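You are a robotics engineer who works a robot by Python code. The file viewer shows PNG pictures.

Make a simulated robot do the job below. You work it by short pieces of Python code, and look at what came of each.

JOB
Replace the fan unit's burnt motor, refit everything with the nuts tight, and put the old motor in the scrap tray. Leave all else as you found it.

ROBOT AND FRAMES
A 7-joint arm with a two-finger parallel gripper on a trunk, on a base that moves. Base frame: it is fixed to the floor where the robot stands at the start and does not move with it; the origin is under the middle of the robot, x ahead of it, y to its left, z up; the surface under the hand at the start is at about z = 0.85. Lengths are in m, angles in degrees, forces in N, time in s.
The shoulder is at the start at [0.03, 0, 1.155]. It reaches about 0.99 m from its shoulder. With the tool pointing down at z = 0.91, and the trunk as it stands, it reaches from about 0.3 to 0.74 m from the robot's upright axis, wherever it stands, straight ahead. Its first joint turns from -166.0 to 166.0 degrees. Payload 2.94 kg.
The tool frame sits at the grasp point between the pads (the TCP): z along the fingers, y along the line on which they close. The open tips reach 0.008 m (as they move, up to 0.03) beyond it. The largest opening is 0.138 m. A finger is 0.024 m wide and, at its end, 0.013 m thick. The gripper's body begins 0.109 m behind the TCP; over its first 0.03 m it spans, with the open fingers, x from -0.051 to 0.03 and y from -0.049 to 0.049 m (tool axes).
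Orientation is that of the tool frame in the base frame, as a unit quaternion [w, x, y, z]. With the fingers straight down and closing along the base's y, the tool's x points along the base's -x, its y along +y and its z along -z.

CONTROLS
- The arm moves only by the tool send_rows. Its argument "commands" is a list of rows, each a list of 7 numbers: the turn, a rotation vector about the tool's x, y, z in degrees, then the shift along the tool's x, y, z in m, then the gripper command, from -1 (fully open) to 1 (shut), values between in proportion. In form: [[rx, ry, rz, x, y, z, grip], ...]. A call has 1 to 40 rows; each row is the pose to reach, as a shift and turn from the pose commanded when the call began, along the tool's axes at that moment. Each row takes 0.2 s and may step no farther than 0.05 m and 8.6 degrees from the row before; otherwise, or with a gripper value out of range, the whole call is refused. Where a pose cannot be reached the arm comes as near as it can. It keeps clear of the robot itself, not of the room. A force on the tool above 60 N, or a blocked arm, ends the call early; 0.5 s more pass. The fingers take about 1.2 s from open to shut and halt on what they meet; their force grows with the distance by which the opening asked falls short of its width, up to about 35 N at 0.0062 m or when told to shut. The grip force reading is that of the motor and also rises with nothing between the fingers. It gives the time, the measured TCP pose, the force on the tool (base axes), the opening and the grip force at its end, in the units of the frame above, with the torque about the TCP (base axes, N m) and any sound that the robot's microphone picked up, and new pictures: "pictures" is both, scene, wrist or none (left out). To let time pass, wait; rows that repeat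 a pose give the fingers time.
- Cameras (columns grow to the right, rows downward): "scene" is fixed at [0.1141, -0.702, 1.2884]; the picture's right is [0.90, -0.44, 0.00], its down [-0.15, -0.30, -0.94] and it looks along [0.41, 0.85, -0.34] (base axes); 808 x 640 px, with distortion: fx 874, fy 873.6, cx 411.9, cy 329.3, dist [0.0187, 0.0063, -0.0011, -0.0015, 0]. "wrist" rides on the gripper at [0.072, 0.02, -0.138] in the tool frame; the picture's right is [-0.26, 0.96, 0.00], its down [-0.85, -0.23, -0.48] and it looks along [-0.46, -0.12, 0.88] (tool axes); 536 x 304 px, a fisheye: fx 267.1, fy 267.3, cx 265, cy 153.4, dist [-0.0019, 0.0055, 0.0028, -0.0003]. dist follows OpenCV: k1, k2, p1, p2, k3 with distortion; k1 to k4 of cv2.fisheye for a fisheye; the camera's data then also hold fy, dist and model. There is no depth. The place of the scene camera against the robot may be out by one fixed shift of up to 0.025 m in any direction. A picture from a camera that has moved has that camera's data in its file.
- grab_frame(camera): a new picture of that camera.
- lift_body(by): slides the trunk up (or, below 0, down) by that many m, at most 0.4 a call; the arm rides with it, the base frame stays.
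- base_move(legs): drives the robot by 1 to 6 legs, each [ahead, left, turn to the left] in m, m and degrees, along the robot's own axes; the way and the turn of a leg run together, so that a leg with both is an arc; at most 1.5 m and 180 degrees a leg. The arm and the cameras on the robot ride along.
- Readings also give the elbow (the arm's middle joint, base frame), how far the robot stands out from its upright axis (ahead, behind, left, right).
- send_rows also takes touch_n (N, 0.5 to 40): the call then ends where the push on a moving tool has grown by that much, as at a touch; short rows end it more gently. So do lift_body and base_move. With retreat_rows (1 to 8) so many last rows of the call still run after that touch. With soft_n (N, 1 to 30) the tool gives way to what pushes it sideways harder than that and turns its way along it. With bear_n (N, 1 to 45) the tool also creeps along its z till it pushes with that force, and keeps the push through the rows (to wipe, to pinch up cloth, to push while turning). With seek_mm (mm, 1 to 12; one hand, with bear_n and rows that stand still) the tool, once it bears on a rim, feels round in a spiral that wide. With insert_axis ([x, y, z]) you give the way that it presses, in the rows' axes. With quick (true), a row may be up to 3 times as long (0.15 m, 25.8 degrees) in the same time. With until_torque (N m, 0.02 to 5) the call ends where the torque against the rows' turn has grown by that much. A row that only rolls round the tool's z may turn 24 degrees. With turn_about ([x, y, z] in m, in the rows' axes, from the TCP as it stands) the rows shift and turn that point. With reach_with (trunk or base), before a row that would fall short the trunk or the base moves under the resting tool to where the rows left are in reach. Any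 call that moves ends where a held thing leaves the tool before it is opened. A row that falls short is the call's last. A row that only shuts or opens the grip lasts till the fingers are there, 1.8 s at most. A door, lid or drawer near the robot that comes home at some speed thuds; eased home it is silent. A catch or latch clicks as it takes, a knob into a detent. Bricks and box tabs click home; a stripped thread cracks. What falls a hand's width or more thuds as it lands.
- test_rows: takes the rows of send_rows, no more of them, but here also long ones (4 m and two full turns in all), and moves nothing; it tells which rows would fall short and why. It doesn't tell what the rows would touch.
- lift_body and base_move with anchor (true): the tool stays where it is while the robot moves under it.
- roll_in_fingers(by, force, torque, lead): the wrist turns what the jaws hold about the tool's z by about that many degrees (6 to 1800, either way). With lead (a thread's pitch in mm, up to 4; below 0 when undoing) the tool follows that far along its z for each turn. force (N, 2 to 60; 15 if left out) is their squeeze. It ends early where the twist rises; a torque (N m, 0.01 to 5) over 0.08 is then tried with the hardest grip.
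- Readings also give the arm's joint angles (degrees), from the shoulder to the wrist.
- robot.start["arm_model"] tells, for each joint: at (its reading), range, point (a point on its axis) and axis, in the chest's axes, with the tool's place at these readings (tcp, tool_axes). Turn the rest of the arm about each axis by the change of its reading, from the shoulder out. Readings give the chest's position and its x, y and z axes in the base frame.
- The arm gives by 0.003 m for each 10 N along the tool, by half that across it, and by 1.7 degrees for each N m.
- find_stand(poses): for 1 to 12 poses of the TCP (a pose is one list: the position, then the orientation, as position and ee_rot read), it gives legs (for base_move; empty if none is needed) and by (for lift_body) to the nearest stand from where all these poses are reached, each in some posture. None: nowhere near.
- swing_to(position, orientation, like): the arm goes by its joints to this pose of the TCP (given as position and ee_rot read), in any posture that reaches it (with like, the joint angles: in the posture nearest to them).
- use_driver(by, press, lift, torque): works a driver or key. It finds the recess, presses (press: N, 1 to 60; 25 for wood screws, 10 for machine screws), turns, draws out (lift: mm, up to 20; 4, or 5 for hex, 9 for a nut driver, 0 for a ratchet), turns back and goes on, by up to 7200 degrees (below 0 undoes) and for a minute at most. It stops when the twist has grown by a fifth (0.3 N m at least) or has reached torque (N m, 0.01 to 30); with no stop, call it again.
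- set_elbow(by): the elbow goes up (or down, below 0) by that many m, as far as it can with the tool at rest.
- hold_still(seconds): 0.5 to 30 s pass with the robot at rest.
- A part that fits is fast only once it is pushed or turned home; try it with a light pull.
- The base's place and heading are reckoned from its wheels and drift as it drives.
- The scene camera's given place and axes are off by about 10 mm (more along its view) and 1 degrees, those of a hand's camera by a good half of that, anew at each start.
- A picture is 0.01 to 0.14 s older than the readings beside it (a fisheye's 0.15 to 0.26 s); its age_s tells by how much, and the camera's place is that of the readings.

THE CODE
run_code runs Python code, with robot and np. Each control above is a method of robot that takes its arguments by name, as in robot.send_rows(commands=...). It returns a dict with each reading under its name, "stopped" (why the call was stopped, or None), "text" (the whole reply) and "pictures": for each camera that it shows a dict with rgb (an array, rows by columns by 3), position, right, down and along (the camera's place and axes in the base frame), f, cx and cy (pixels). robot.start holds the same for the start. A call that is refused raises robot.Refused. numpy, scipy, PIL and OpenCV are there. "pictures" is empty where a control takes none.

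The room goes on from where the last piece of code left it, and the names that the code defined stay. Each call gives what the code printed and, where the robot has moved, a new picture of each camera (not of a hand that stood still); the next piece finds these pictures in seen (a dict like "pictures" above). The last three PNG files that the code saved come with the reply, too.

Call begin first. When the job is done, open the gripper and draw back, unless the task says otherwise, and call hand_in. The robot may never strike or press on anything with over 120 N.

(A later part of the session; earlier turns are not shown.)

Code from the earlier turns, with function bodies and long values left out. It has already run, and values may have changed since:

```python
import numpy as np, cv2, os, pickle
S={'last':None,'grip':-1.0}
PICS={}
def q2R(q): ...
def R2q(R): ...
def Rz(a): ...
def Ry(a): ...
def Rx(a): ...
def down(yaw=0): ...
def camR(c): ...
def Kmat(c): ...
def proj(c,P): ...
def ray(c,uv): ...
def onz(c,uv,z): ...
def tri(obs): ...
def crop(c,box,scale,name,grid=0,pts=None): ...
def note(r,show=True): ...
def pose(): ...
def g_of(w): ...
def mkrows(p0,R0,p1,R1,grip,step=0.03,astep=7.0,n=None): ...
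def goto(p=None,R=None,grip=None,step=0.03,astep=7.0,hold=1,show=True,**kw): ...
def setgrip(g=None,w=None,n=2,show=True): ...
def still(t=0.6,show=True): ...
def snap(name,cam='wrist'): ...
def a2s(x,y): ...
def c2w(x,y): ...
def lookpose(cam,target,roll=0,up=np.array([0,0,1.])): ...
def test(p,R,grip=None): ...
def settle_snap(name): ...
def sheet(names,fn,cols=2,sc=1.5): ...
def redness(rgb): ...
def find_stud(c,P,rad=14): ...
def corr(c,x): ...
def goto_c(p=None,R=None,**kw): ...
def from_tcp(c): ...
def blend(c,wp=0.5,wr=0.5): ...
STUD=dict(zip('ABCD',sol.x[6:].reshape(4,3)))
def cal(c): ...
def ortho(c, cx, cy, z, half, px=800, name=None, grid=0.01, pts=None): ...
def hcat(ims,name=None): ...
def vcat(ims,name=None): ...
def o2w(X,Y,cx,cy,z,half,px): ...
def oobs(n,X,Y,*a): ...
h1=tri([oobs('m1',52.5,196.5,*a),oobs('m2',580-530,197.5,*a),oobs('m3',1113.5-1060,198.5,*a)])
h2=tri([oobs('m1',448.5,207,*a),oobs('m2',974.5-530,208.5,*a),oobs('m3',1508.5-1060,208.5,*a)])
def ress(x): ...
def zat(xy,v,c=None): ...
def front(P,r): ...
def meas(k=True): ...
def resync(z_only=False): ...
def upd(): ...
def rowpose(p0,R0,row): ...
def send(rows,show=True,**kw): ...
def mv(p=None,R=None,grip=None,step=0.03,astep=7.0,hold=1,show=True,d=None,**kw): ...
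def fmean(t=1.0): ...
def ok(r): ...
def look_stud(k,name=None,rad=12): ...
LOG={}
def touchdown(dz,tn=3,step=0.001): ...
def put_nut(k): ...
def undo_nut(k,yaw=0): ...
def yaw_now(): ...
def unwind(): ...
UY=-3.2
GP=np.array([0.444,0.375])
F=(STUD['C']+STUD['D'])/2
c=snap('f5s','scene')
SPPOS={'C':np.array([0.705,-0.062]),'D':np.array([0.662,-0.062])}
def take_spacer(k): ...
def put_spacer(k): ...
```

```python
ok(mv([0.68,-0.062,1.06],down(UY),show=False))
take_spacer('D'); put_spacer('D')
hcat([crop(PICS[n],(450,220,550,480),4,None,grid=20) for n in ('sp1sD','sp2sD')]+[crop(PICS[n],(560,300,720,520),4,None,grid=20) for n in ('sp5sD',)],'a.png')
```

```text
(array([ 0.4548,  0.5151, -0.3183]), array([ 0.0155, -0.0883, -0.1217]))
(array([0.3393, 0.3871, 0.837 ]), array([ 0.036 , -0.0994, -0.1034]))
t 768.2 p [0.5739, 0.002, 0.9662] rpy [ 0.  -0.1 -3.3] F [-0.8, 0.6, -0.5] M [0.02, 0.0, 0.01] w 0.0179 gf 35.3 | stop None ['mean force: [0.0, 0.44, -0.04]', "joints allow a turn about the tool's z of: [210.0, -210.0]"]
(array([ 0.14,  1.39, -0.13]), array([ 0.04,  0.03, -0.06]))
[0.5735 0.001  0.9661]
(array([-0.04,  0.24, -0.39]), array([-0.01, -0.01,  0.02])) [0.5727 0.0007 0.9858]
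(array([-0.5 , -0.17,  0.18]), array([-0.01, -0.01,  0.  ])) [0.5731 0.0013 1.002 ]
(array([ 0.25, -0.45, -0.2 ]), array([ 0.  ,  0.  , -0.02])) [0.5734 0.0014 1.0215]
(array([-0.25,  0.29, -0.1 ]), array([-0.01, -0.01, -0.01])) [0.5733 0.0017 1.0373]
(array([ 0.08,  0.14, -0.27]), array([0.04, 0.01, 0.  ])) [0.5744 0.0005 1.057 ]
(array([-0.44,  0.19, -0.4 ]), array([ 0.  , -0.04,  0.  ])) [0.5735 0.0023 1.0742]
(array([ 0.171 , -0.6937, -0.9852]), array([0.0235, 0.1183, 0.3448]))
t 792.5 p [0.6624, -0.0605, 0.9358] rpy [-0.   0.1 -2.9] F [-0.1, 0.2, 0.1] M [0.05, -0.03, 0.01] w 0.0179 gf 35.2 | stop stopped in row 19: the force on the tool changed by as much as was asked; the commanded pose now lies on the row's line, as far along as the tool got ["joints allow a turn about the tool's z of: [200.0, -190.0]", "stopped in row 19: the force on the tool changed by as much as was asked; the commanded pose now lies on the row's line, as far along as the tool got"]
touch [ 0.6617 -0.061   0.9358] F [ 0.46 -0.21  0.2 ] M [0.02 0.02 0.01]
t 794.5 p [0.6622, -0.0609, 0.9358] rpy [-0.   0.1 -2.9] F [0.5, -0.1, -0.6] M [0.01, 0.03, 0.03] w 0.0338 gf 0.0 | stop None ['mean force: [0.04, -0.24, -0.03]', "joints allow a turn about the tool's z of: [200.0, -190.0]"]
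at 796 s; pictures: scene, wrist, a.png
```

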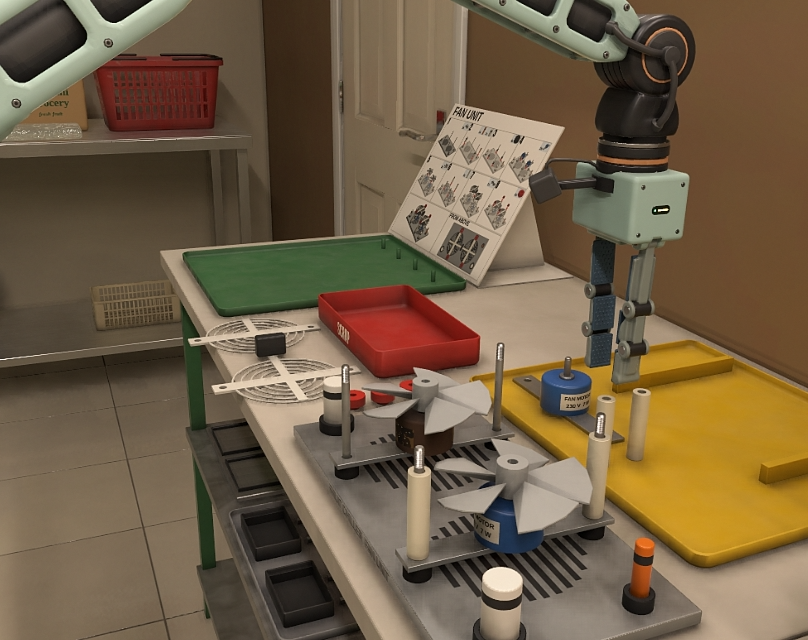

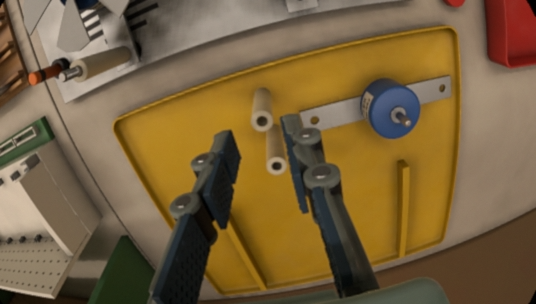

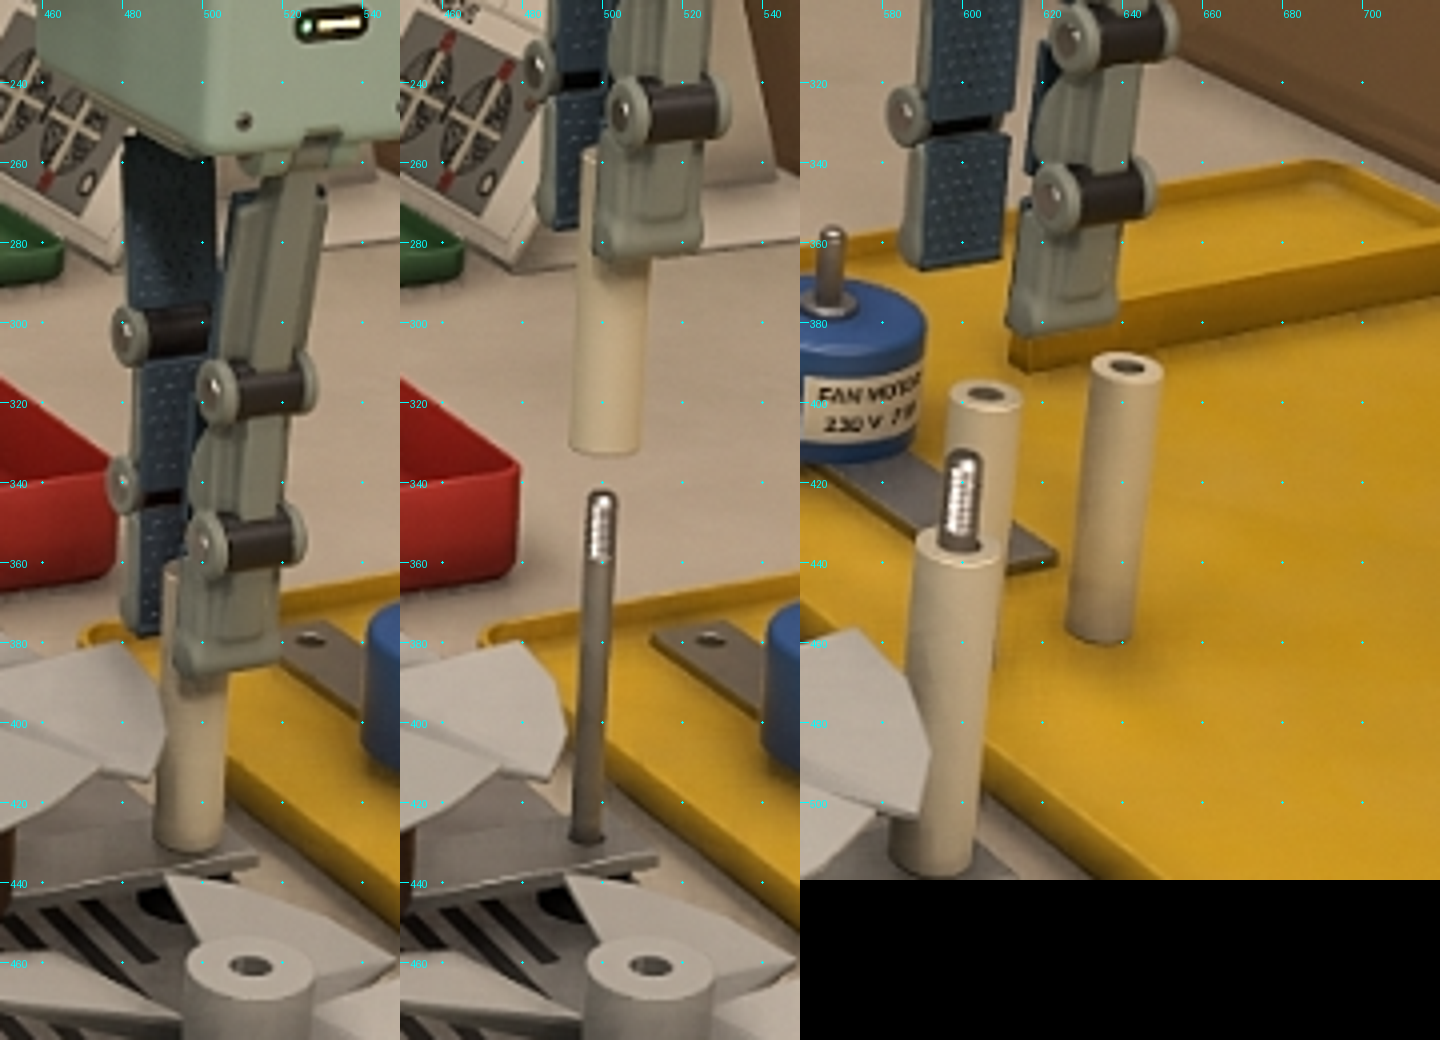

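```python
def cs(X,Y): return (X/5+320-.5,Y/5+330-.5)
F2=(STUD['A']+STUD['B'])/2
print('hub top',zat(F,cs(528,256)[1]),cs(528,256), zat(F2,cs(964,657)[1]),cs(964,657))
print('hub bottom',zat(front(F,0.013),cs(515,411)[1]),zat(front(F2,0.013),cs(950,850)[1]))
print('blade root',zat(front(F,0.013),cs(577,336)[1]),zat(front(F2,0.013),cs(1022,758)[1]))
print('motor bottom',zat(front(F,0.027),cs(535,628)[1]),zat(front(F2,0.027),cs(945,1116)[1]))
print('motor top front',zat(front(F,0.027),cs(500,470)[1]),zat(front(F2,0.027),cs(945,935)[1]))
print('bracket top C',zat(STUD['C'],cs(133,632)[1]))
NM=(h1[0]+h2[0])/2
print('new motor: bottom',zat(front(NM,0.027),cs(1228,428)[1]),'top',zat(front(NM,0.027),cs(1235,293)[1]),'collar',zat(NM,cs(1234,228)[1]),'tip',zat(NM,cs(1240,137)[1]))
ok(mv([0.662,-0.062,1.06],down(UY),grip=g_of(0.04),show=False))
ok(mv([F[0],F[1],1.06],down(UY),show=False)); upd()
ok(mv([F[0],F[1],0.995],down(UY),step=0.015,show=False)); print(upd()); snap('fan0'); c=snap('fan0s','scene')
hcat([ortho(cal('fan0'),F[0],F[1],0.949,0.04,700,pts=[F]),crop(c,(370,320,490,440),5.8,None,grid=10)],'a.png')
```

```text
hub top (np.float64(0.9504), np.float64(425.43976285067185)) (425.1, 380.7) (np.float64(0.9494), np.float64(511.50557663506686)) (512.3, 460.9)
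hub bottom (np.float64(0.923), np.float64(424.8788724343429)) (np.float64(0.9215), np.float64(509.3735189626981))
blade root (np.float64(0.9390000000000001), np.float64(425.1504452682486)) (np.float64(0.9382), np.float64(510.3893994840914))
motor bottom (np.float64(0.8829), np.float64(424.08971658666036)) (np.float64(0.8809), np.float64(506.4354314750815))
motor top front (np.float64(0.917), np.float64(424.6651398215518)) (np.float64(0.9143), np.float64(508.43333966965906))
bracket top C (np.float64(0.8836), np.float64(346.9091794345595))
new motor: bottom (np.float64(0.859), np.float64(562.5609374682149)) top (np.float64(0.8926000000000001), np.float64(564.6017920501411)) collar (np.float64(0.8976000000000001), np.float64(565.5847838030434)) tip (np.float64(0.9203), np.float64(566.9674570738877))
(array([-0.7422,  0.0673, -0.5561]), array([0.0059, 0.1009, 0.3268]))
at 802 s; pictures: scene, wrist, a.png
```

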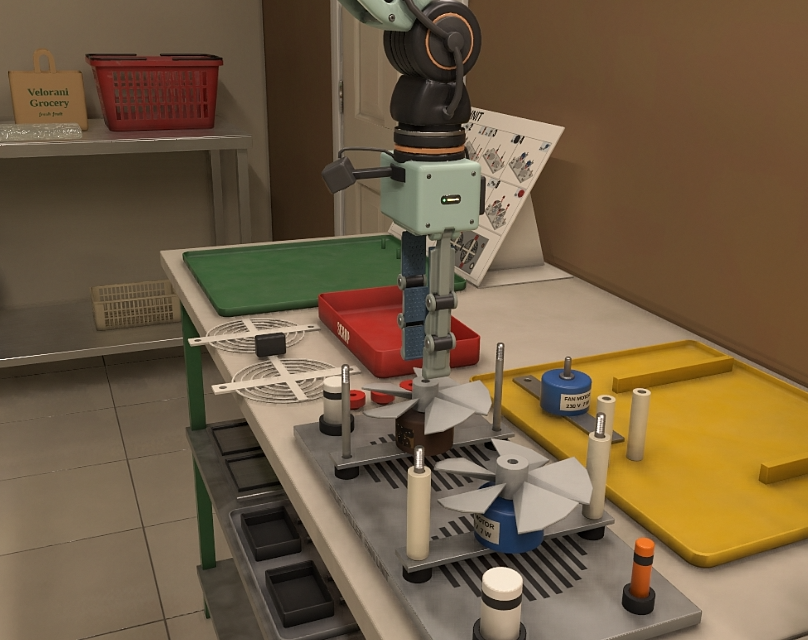

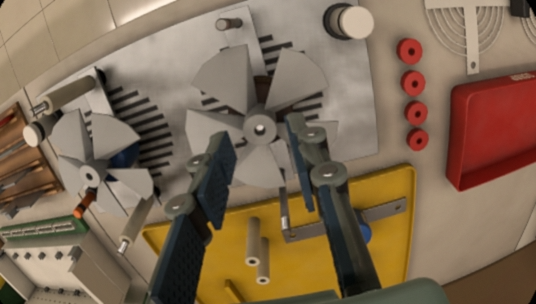

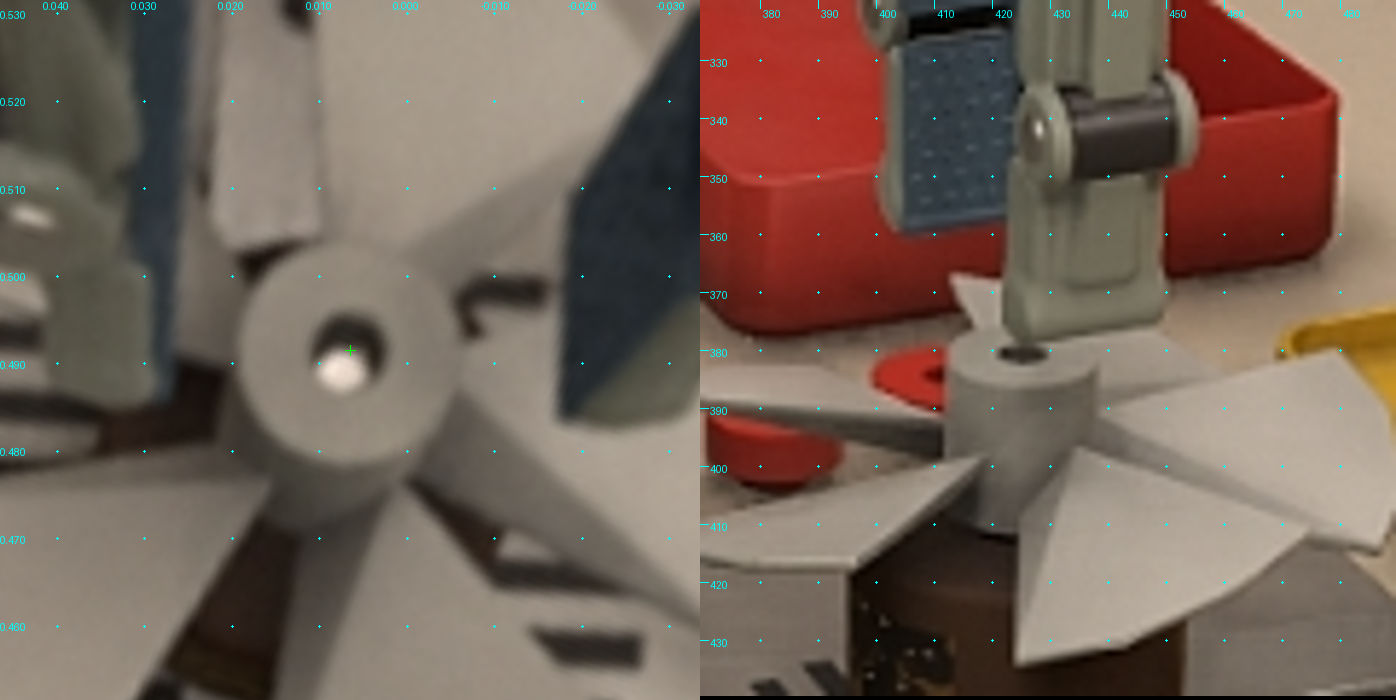

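```python
ok(mv([F[0],F[1],0.978],down(UY),step=0.005,show=False)); upd()
ok(mv([F[0],F[1],0.9708],down(UY),step=0.001,touch_n=1.5,show=False)); print(upd())
setgrip(w=0.031,show=False); setgrip(g=1.0,n=3); print(fmean()); LOG['gfan']=meas()[0]; print(LOG['gfan']); snap('fan1'); snap('fan1s','scene')
for i in range(5):
    r=mv(d=[0,0,0.003 if i<2 else 0.008],step=0.0015,touch_n=10,show=False); print(fmean(0.5),pose()[0])
    if r['stopped']: break
snap('fan2'); snap('fan2s','scene')
hcat([crop(PICS[n],(350,320,510,480),5,None,grid=10) for n in ('fan1s','fan2s')],'a.png')
```

```text
(array([ 0.241 , -0.4621, -0.1853]), array([ 0.0565,  0.0493, -0.1465]))
t 807.8 p [0.4923, 0.0058, 0.9705] rpy [ 0.   0.  -3.3] F [-0.7, 0.5, 0.4] M [-0.02, 0.0, -0.03] w 0.0262 gf 34.5 | stop None ['mean force: [-0.12, 0.0, -0.37]', "joints allow a turn about the tool's z of: [220.0, -230.0]"]
(array([-0.22,  0.08, -0.1 ]), array([0.  , 0.  , 0.03]))
[0.4918 0.0061 0.9706]
(array([ 0.13, -0.12, -0.05]), array([ 0.03,  0.01, -0.02])) [0.4912 0.0056 0.9747]
(array([-0.17,  0.26, -0.35]), array([0.01, 0.  , 0.03])) [0.4917 0.0055 0.977 ]
(array([ 0.17,  0.14, -0.17]), array([-0.01,  0.01,  0.02])) [0.4923 0.0056 0.9855]
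(array([0.34, 0.04, 0.24]), array([ 0.01,  0.01, -0.01])) [0.4916 0.0052 0.9939]
(array([ 0.13,  0.37, -0.49]), array([ 0.01, -0.02,  0.03])) [0.492  0.0062 1.0014]
at 818 s; pictures: scene, wrist, a.png
```

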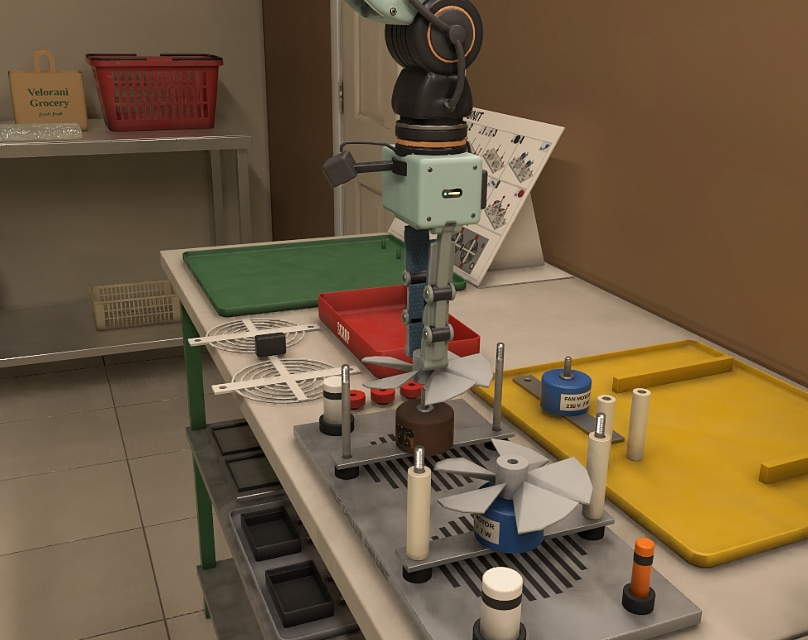

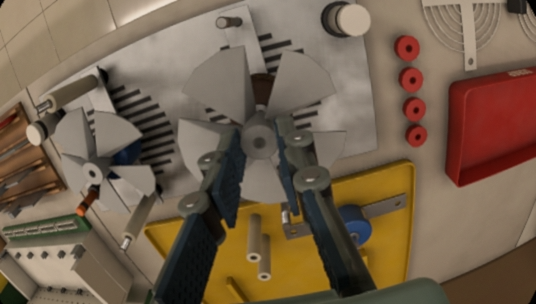

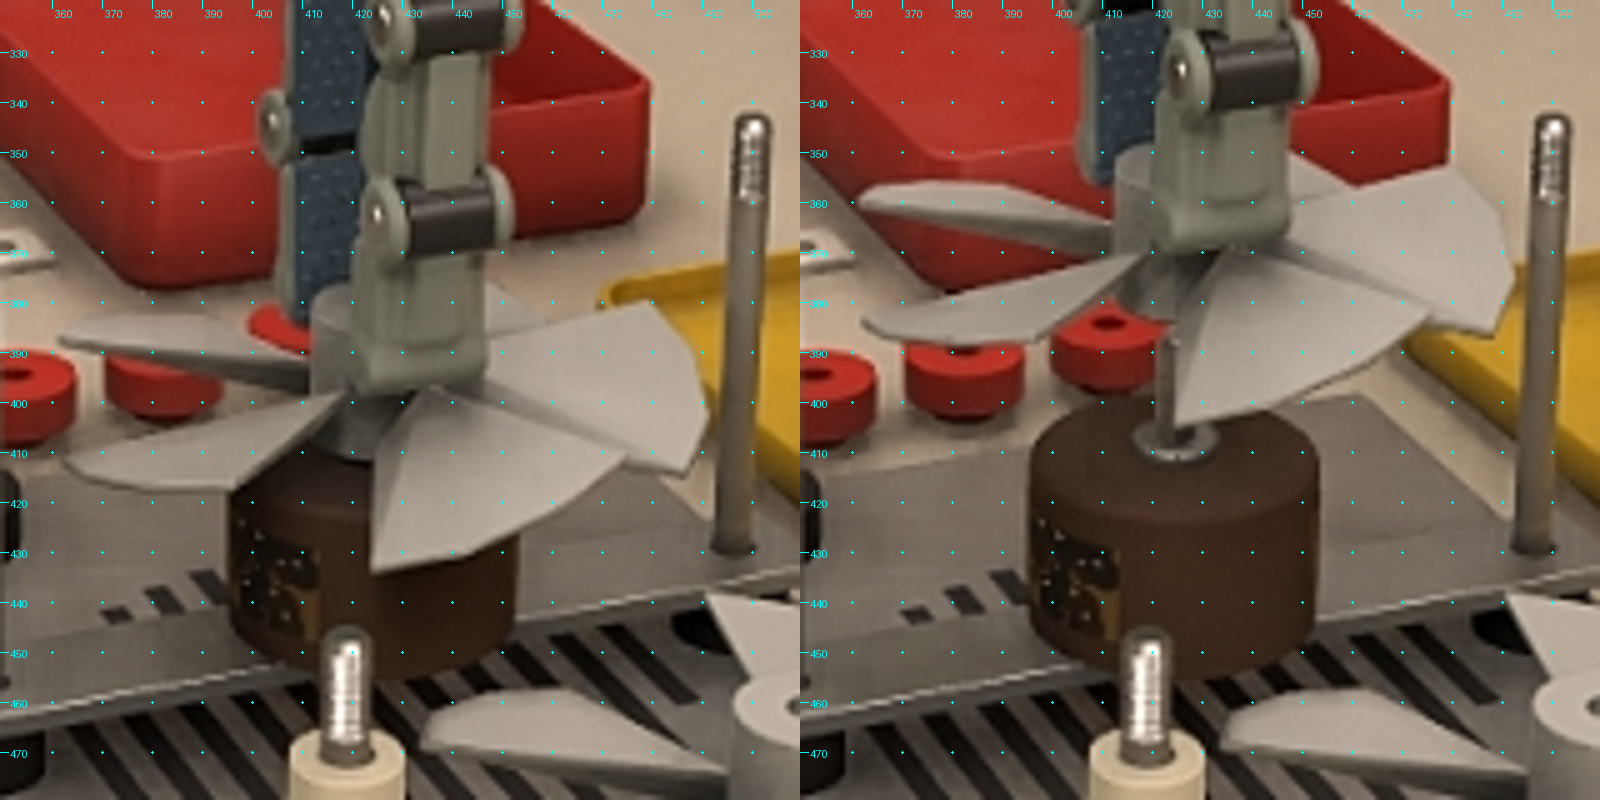

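```python
FP=np.array([0.708,-0.162])
ok(mv([F[0],F[1],1.065],down(UY),step=0.008,show=False)); upd()
ok(mv([0.66,FP[1],1.06],down(UY),step=0.02,show=False)); upd()
ok(mv([FP[0],FP[1],1.045],down(UY),step=0.015,show=False)); upd()
ok(mv([FP[0],FP[1],0.93],down(UY),step=0.012,show=False)); print(upd()); snap('fan3')
ok(mv([FP[0],FP[1],0.914],down(UY),step=0.003,touch_n=2,show=False))
hit,pm=touchdown(0.02,2); assert hit
LOG['putfan']=(S['cp'].copy(),pm); snap('fan4'); snap('fan4s','scene')
assert pm[2]<0.906
setgrip(w=0.029,show=False); setgrip(w=0.04)
ok(mv(d=[0,0,0.05],step=0.008,show=False)); snap('fan5'); snap('fan5s','scene')
```

```text
(array([-1.5415, -0.2281,  0.5062]), array([ 0.0315,  0.0647, -0.1305]))
t 834.4 p [0.709, -0.1628, 0.902] rpy [ 0.   0.  -3.3] F [-0.1, -0.5, 1.0] M [0.03, 0.0, 0.0] w 0.0262 gf 34.8 | stop stopped in row 16: the force on the tool changed by as much as was asked; the commanded pose now lies on the row's line, as far along as the tool got ["joints allow a turn about the tool's z of: [190.0, -170.0]", "stopped in row 16: the force on the tool changed by as much as was asked; the commanded pose now lies on the row's line, as far along as the tool got"]
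touch [ 0.7087 -0.162   0.9019] F [ 0.04 -0.26  0.21] M [ 0.03 -0.02  0.03]
t 836.6 p [0.709, -0.1628, 0.902] rpy [ 0.1  0.  -3. ] F [0.0, -0.7, -0.1] M [-0.01, 0.0, 0.0] w 0.0401 gf 0.0 | stop None ['mean force: [-0.13, 0.22, 0.07]', "joints allow a turn about the tool's z of: [190.0, -170.0]"]
at 839 s; pictures: scene, wrist
```

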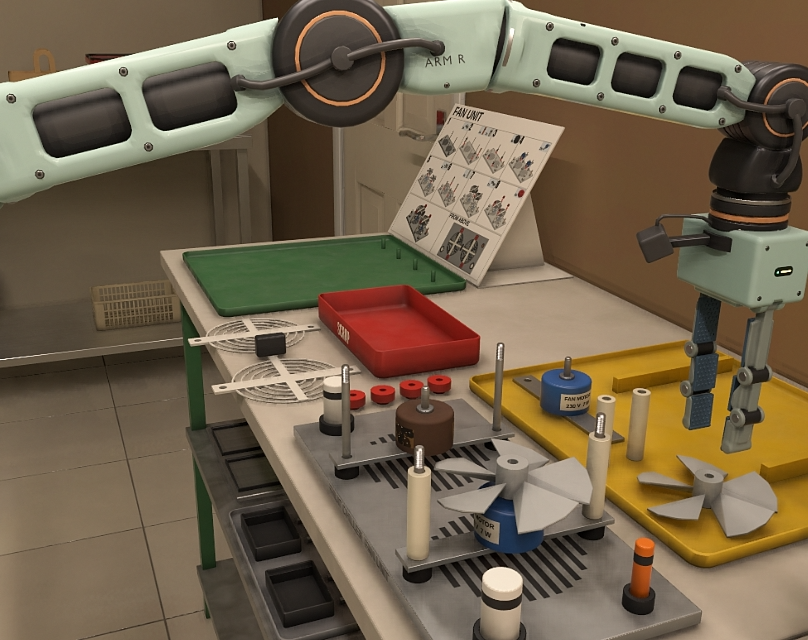

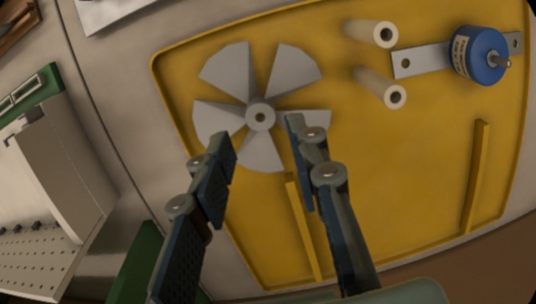

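```python
ok(mv([0.70,-0.162,1.05],down(UY),step=0.015,show=False))
ok(mv([F[0],F[1],1.06],down(UY),grip=g_of(0.072),show=False)); upd()
ok(mv([F[0],F[1],0.985],down(UY),step=0.015,show=False)); print(upd()); snap('om0')
ok(mv([F[0],F[1],0.93],down(UY),step=0.005,touch_n=3,show=False)); print(upd())
ok(mv([F[0],F[1],0.918],down(UY),step=0.003,touch_n=3,show=False)); print(upd())
setgrip(w=0.06,show=False); setgrip(g=1.0,n=3); print(fmean()); LOG['gom']=meas(); print(LOG['gom'][0]); snap('om1'); snap('om1s','scene')
for i in range(7):
    r=mv(d=[0,0,0.005 if i==0 else 0.018],step=0.003,touch_n=10,show=False); print(fmean(0.5),pose()[0])
    snap('oml%d'%i); snap('omls%d'%i,'scene')
    if r['stopped']: break
```

```text
(array([-0.2046,  1.3447,  0.8158]), array([0.0602, 0.0651, 0.1341]))
(array([ 0.3435, -1.1834, -0.1131]), array([0.0844, 0.0399, 0.1048]))
(array([ 0.7426, -0.999 ,  0.3804]), array([0.0769, 0.0477, 0.1469]))
t 852.5 p [0.4928, 0.0062, 0.9187] rpy [ 0.1  0.  -3. ] F [0.5, 0.9, -0.5] M [0.04, -0.03, 0.01] w 0.0573 gf 34.0 | stop None ['mean force: [0.0, 0.29, -0.04]', "joints allow a turn about the tool's z of: [220.0, -230.0]"]
(array([ 0.13, -0.1 ,  0.14]), array([ 0.01,  0.01, -0.01]))
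[0.4926 0.006  0.9186]
(array([ 0.3 , -0.16, -4.7 ]), array([-0.03,  0.03,  0.03])) [0.4923 0.0055 0.9217]
(array([-0.7 ,  0.55, -4.57]), array([ 0.03, -0.01,  0.02])) [0.4927 0.0063 0.9413]
(array([ 0.1 , -0.41, -4.59]), array([-0.04,  0.01,  0.02])) [0.4917 0.0057 0.9598]
(array([-0.01, -0.23, -4.61]), array([ 0.01, -0.01, -0.03])) [0.4929 0.0068 0.9764]
(array([-0.23, -0.58, -4.95]), array([0.02, 0.  , 0.  ])) [0.492  0.0049 0.9944]
(array([-0.28, -0.01, -4.51]), array([-0.03, -0.02,  0.01])) [0.4926 0.0064 1.0126]
(array([-0.17, -0.18, -4.51]), array([ 0.  , -0.02, -0.04])) [0.4934 0.0054 1.0303]
at 869 s; pictures: scene, wrist
```

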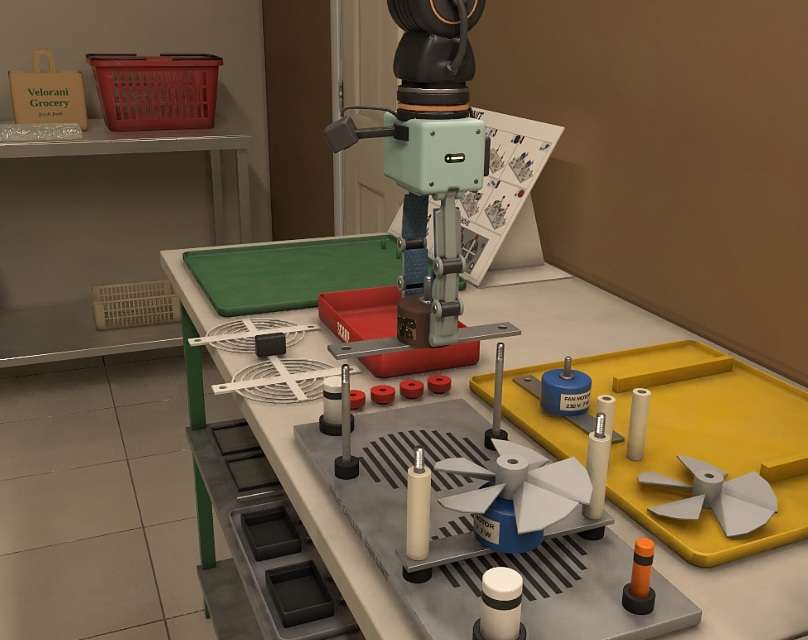

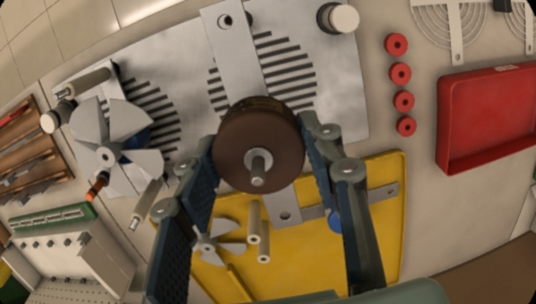

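```python
ok(mv([F[0],F[1],1.06],down(UY),step=0.01,show=False))
ok(mv([0.54,0.25,1.05],down(UY),step=0.02,show=False)); upd()
SC=np.array([0.621,0.362])
print(test([SC[0],SC[1],1.0],down(87)))
ok(mv([0.58,0.33,1.03],down(87),step=0.015,astep=5,show=False)); upd()
ok(mv([SC[0],SC[1],0.96],down(87),step=0.012,show=False)); print(upd()); snap('sc0'); snap('sc0s','scene')
hcat([ortho(cal('sc0'),SC[0],SC[1],z,0.16,700,grid=0.02,pts=[SC]) for z in (0.888,0.923)],'a.png')
```

```text
every row is in reach
(array([ 1.1159,  0.0643, -0.5614]), array([-0.2132, -0.0048, -0.3275]))
at 881 s; pictures: scene, wrist, a.png
```

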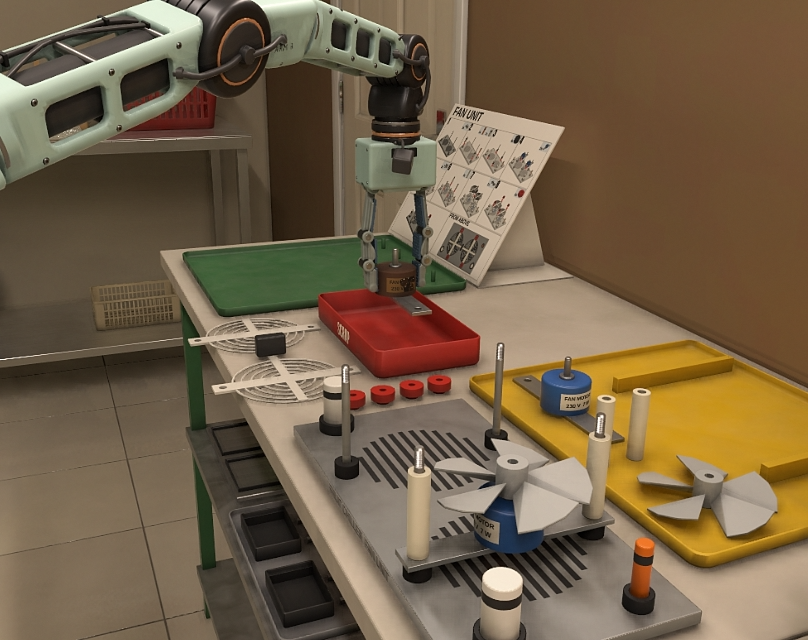

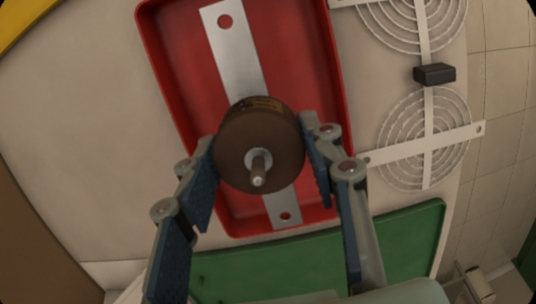

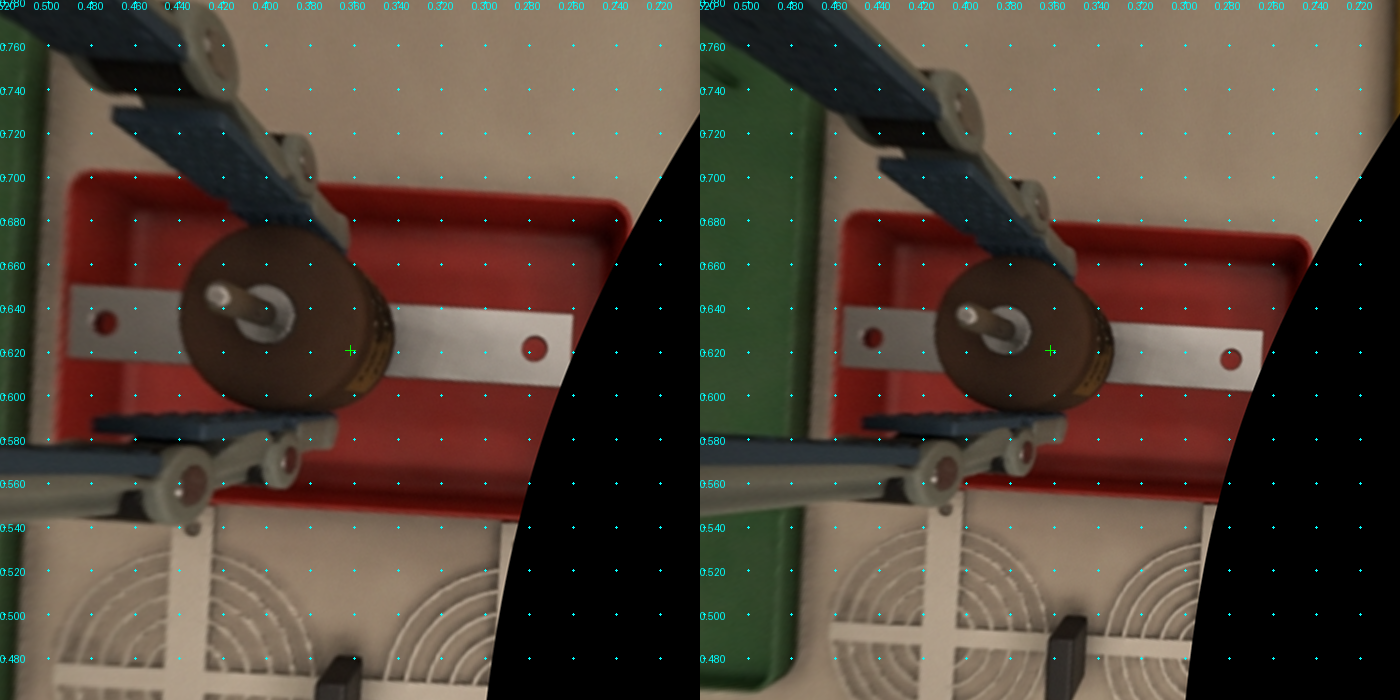

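```python
ok(mv([SC[0]+0.002,SC[1],0.94],down(87),step=0.006,show=False))
ok(mv([SC[0]+0.002,SC[1],0.905],down(87),step=0.003,touch_n=3,show=False)); upd()
hit,pm=touchdown(0.02,4); assert hit and pm[2]<0.90
setgrip(w=0.062,show=False); setgrip(w=0.072)
ok(mv(d=[0,0,0.08],step=0.01,show=False)); snap('sc1')
ok(mv([0.60,0.25,1.04],down(87),step=0.02,show=False))
```

```text
t 889.2 p [0.6242, 0.3615, 0.8931] rpy [ 0.1  0.1 87.1] F [0.0, -0.6, -2.3] M [0.01, 0.04, -0.03] w 0.0573 gf 33.8 | stop stopped in row 16: the force on the tool changed by as much as was asked; the commanded pose now lies on the row's line, as far along as the tool got ["joints allow a turn about the tool's z of: [230.0, -130.0]", "stopped in row 16: the force on the tool changed by as much as was asked; the commanded pose now lies on the row's line, as far along as the tool got"]
touch [0.6245 0.3624 0.893 ] F [-0.35  0.12 -2.31] M [0.06 0.04 0.01]
t 891.5 p [0.6243, 0.3616, 0.893] rpy [ 0.1  0.1 87.1] F [-0.2, 0.5, 0.0] M [0.01, 0.02, 0.02] w 0.0716 gf 0.1 | stop None ['mean force: [0.23, 0.05, -0.12]', "joints allow a turn about the tool's z of: [230.0, -130.0]"]
at 895 s; pictures: scene, wrist
```

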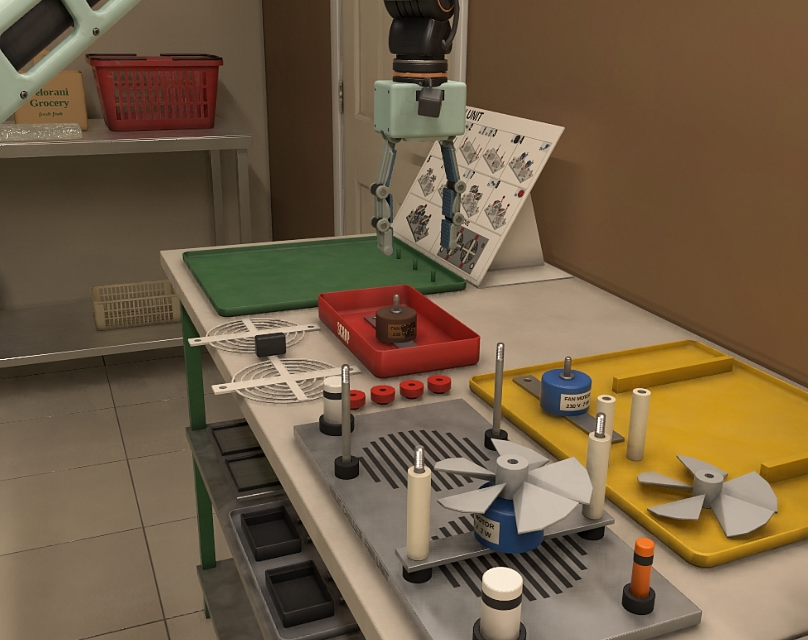

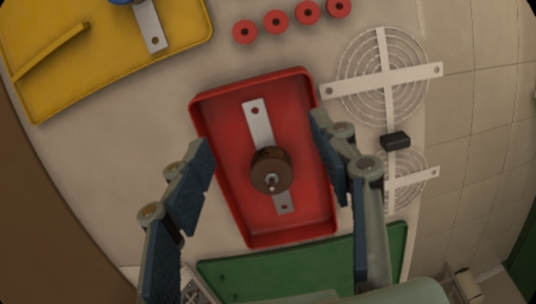

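```python
NY=88.66
ok(mv([0.68,0.08,1.04],down(NY),step=0.02,show=False)); upd()
ok(mv([NM[0],NM[1],1.0],down(NY),step=0.015,show=False)); print(upd()); snap('nm0')
ok(mv([NM[0],NM[1],0.965],down(NY),step=0.012,show=False)); print(upd()); snap('nm1')
hcat([ortho(cal(n),NM[0],NM[1],0.8575,0.11,790,grid=0.02,pts=[h1[0],h2[0],NM]) for n in ('nm0','nm1')],'a.png')
```

```text
(array([-0.7572, -0.4952, -0.2883]), array([-0.0271,  0.0114,  0.0526]))
(array([-0.5082,  1.4582,  1.3582]), array([ 0.031 , -0.0489,  0.0887]))
at 902 s; pictures: scene, wrist, a.png
```

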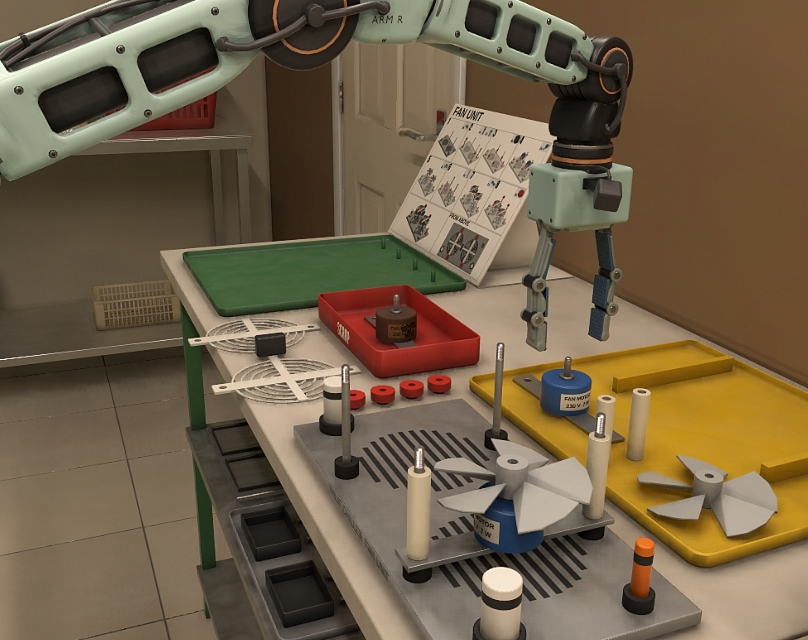

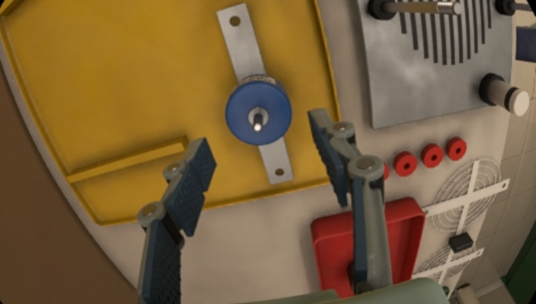

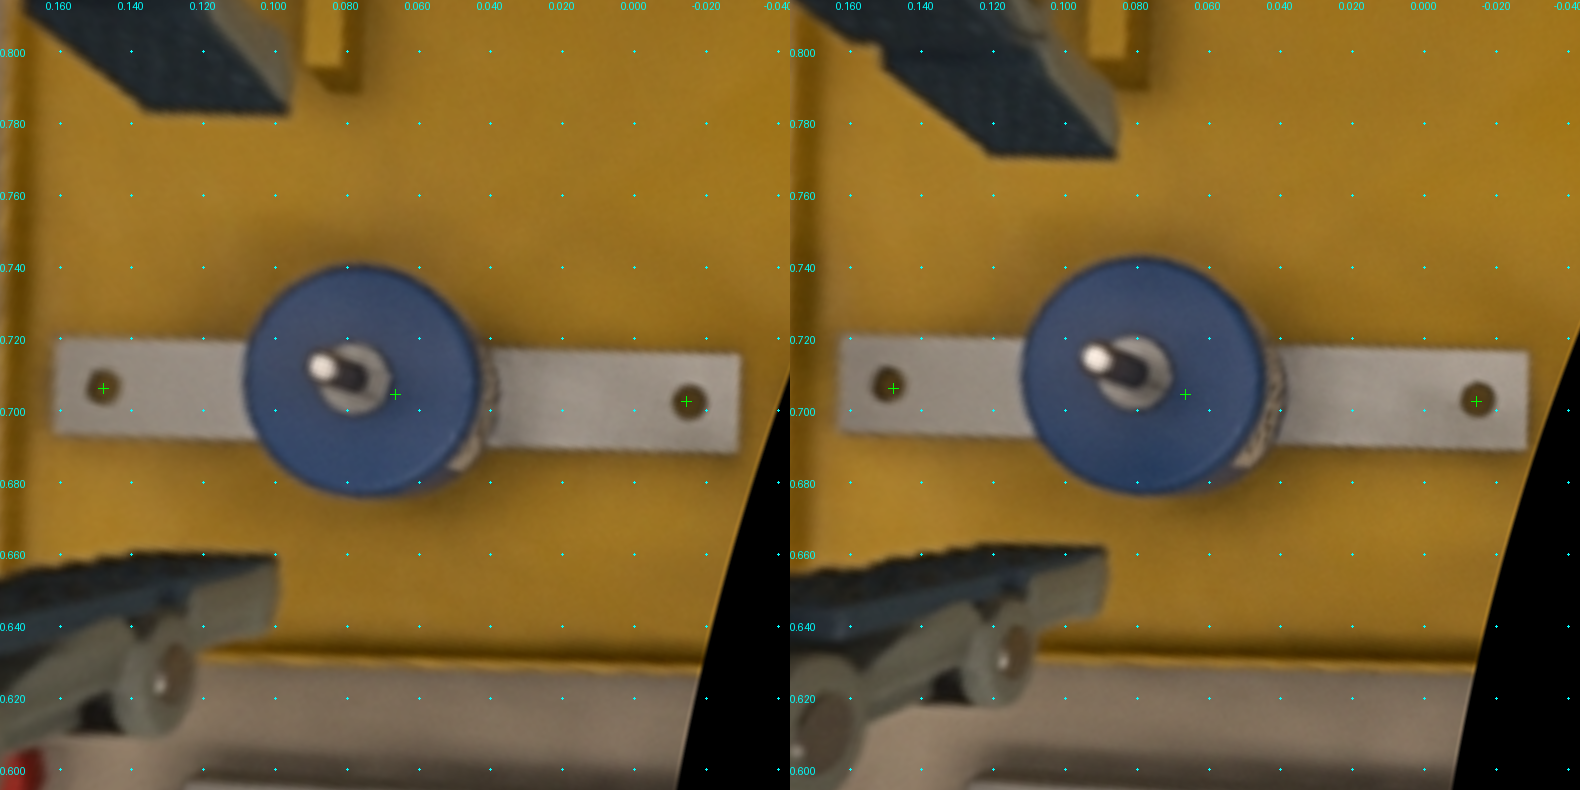

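```python
T=np.array([0.7047,0.0668])
ok(mv([T[0],T[1],0.91],down(NY),step=0.005,touch_n=3,show=False)); print(upd())
ok(mv([T[0],T[1],0.8935],down(NY),step=0.003,touch_n=3,show=False)); print(upd())
setgrip(w=0.06,show=False); setgrip(g=1.0,n=3); print(fmean()); print(meas()[0]); snap('nm2')
ok(mv(d=[0,0,0.01],step=0.003,show=False)); print(fmean())
ok(mv([T[0],T[1],1.0],down(NY),step=0.012,show=False)); upd()
ok(mv([0.66,0.08,1.05],down(NY),step=0.012,show=False)); upd()
ok(mv([F[0],F[1],1.05],down(UY),step=0.015,astep=5,show=False)); print(upd())
ok(mv([F[0],F[1],1.031],down(UY),step=0.006,show=False)); print(upd()); snap('nm3'); snap('nm3s','scene')
vcat([hcat([crop(PICS[n],(190,0,270,60),9,None,grid=10),crop(PICS[n],(250,180,330,240),9,None,grid=10)]) for n in ('oml6','nm3')],'a.png')
vcat([crop(PICS[n],(320,300,530,390),7,None,grid=10) for n in ('omls6','nm3s')],'b.png')
```

```text
(array([ 0.9894, -0.3478, -0.0468]), array([-0.0533, -0.0525,  0.0501]))
(array([-0.0656,  0.3407,  0.0832]), array([ 0.002 , -0.0787,  0.0642]))
t 909.4 p [0.7041, 0.0665, 0.894] rpy [-0.2 -0.  88.7] F [0.6, -1.0, -0.3] M [0.02, -0.01, 0.0] w 0.0575 gf 33.6 | stop None ['mean force: [0.26, 0.03, 0.0]', "joints allow a turn about the tool's z of: [270.0, -100.0]"]
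(array([0.17, 0.3 , 0.09]), array([ 0.01, -0.03, -0.01]))
[0.7048 0.0671 0.8937]
(array([-0.19, -0.23, -4.76]), array([-0.01,  0.01,  0.01]))
(array([ 0.8285,  1.5735, -0.4551]), array([0.0598, 0.0242, 0.2078]))
(array([-0.9325, -0.339 ,  0.0521]), array([ 0.0319, -0.0122,  0.2112]))
at 924 s; pictures: scene, wrist, a.png, b.png
```

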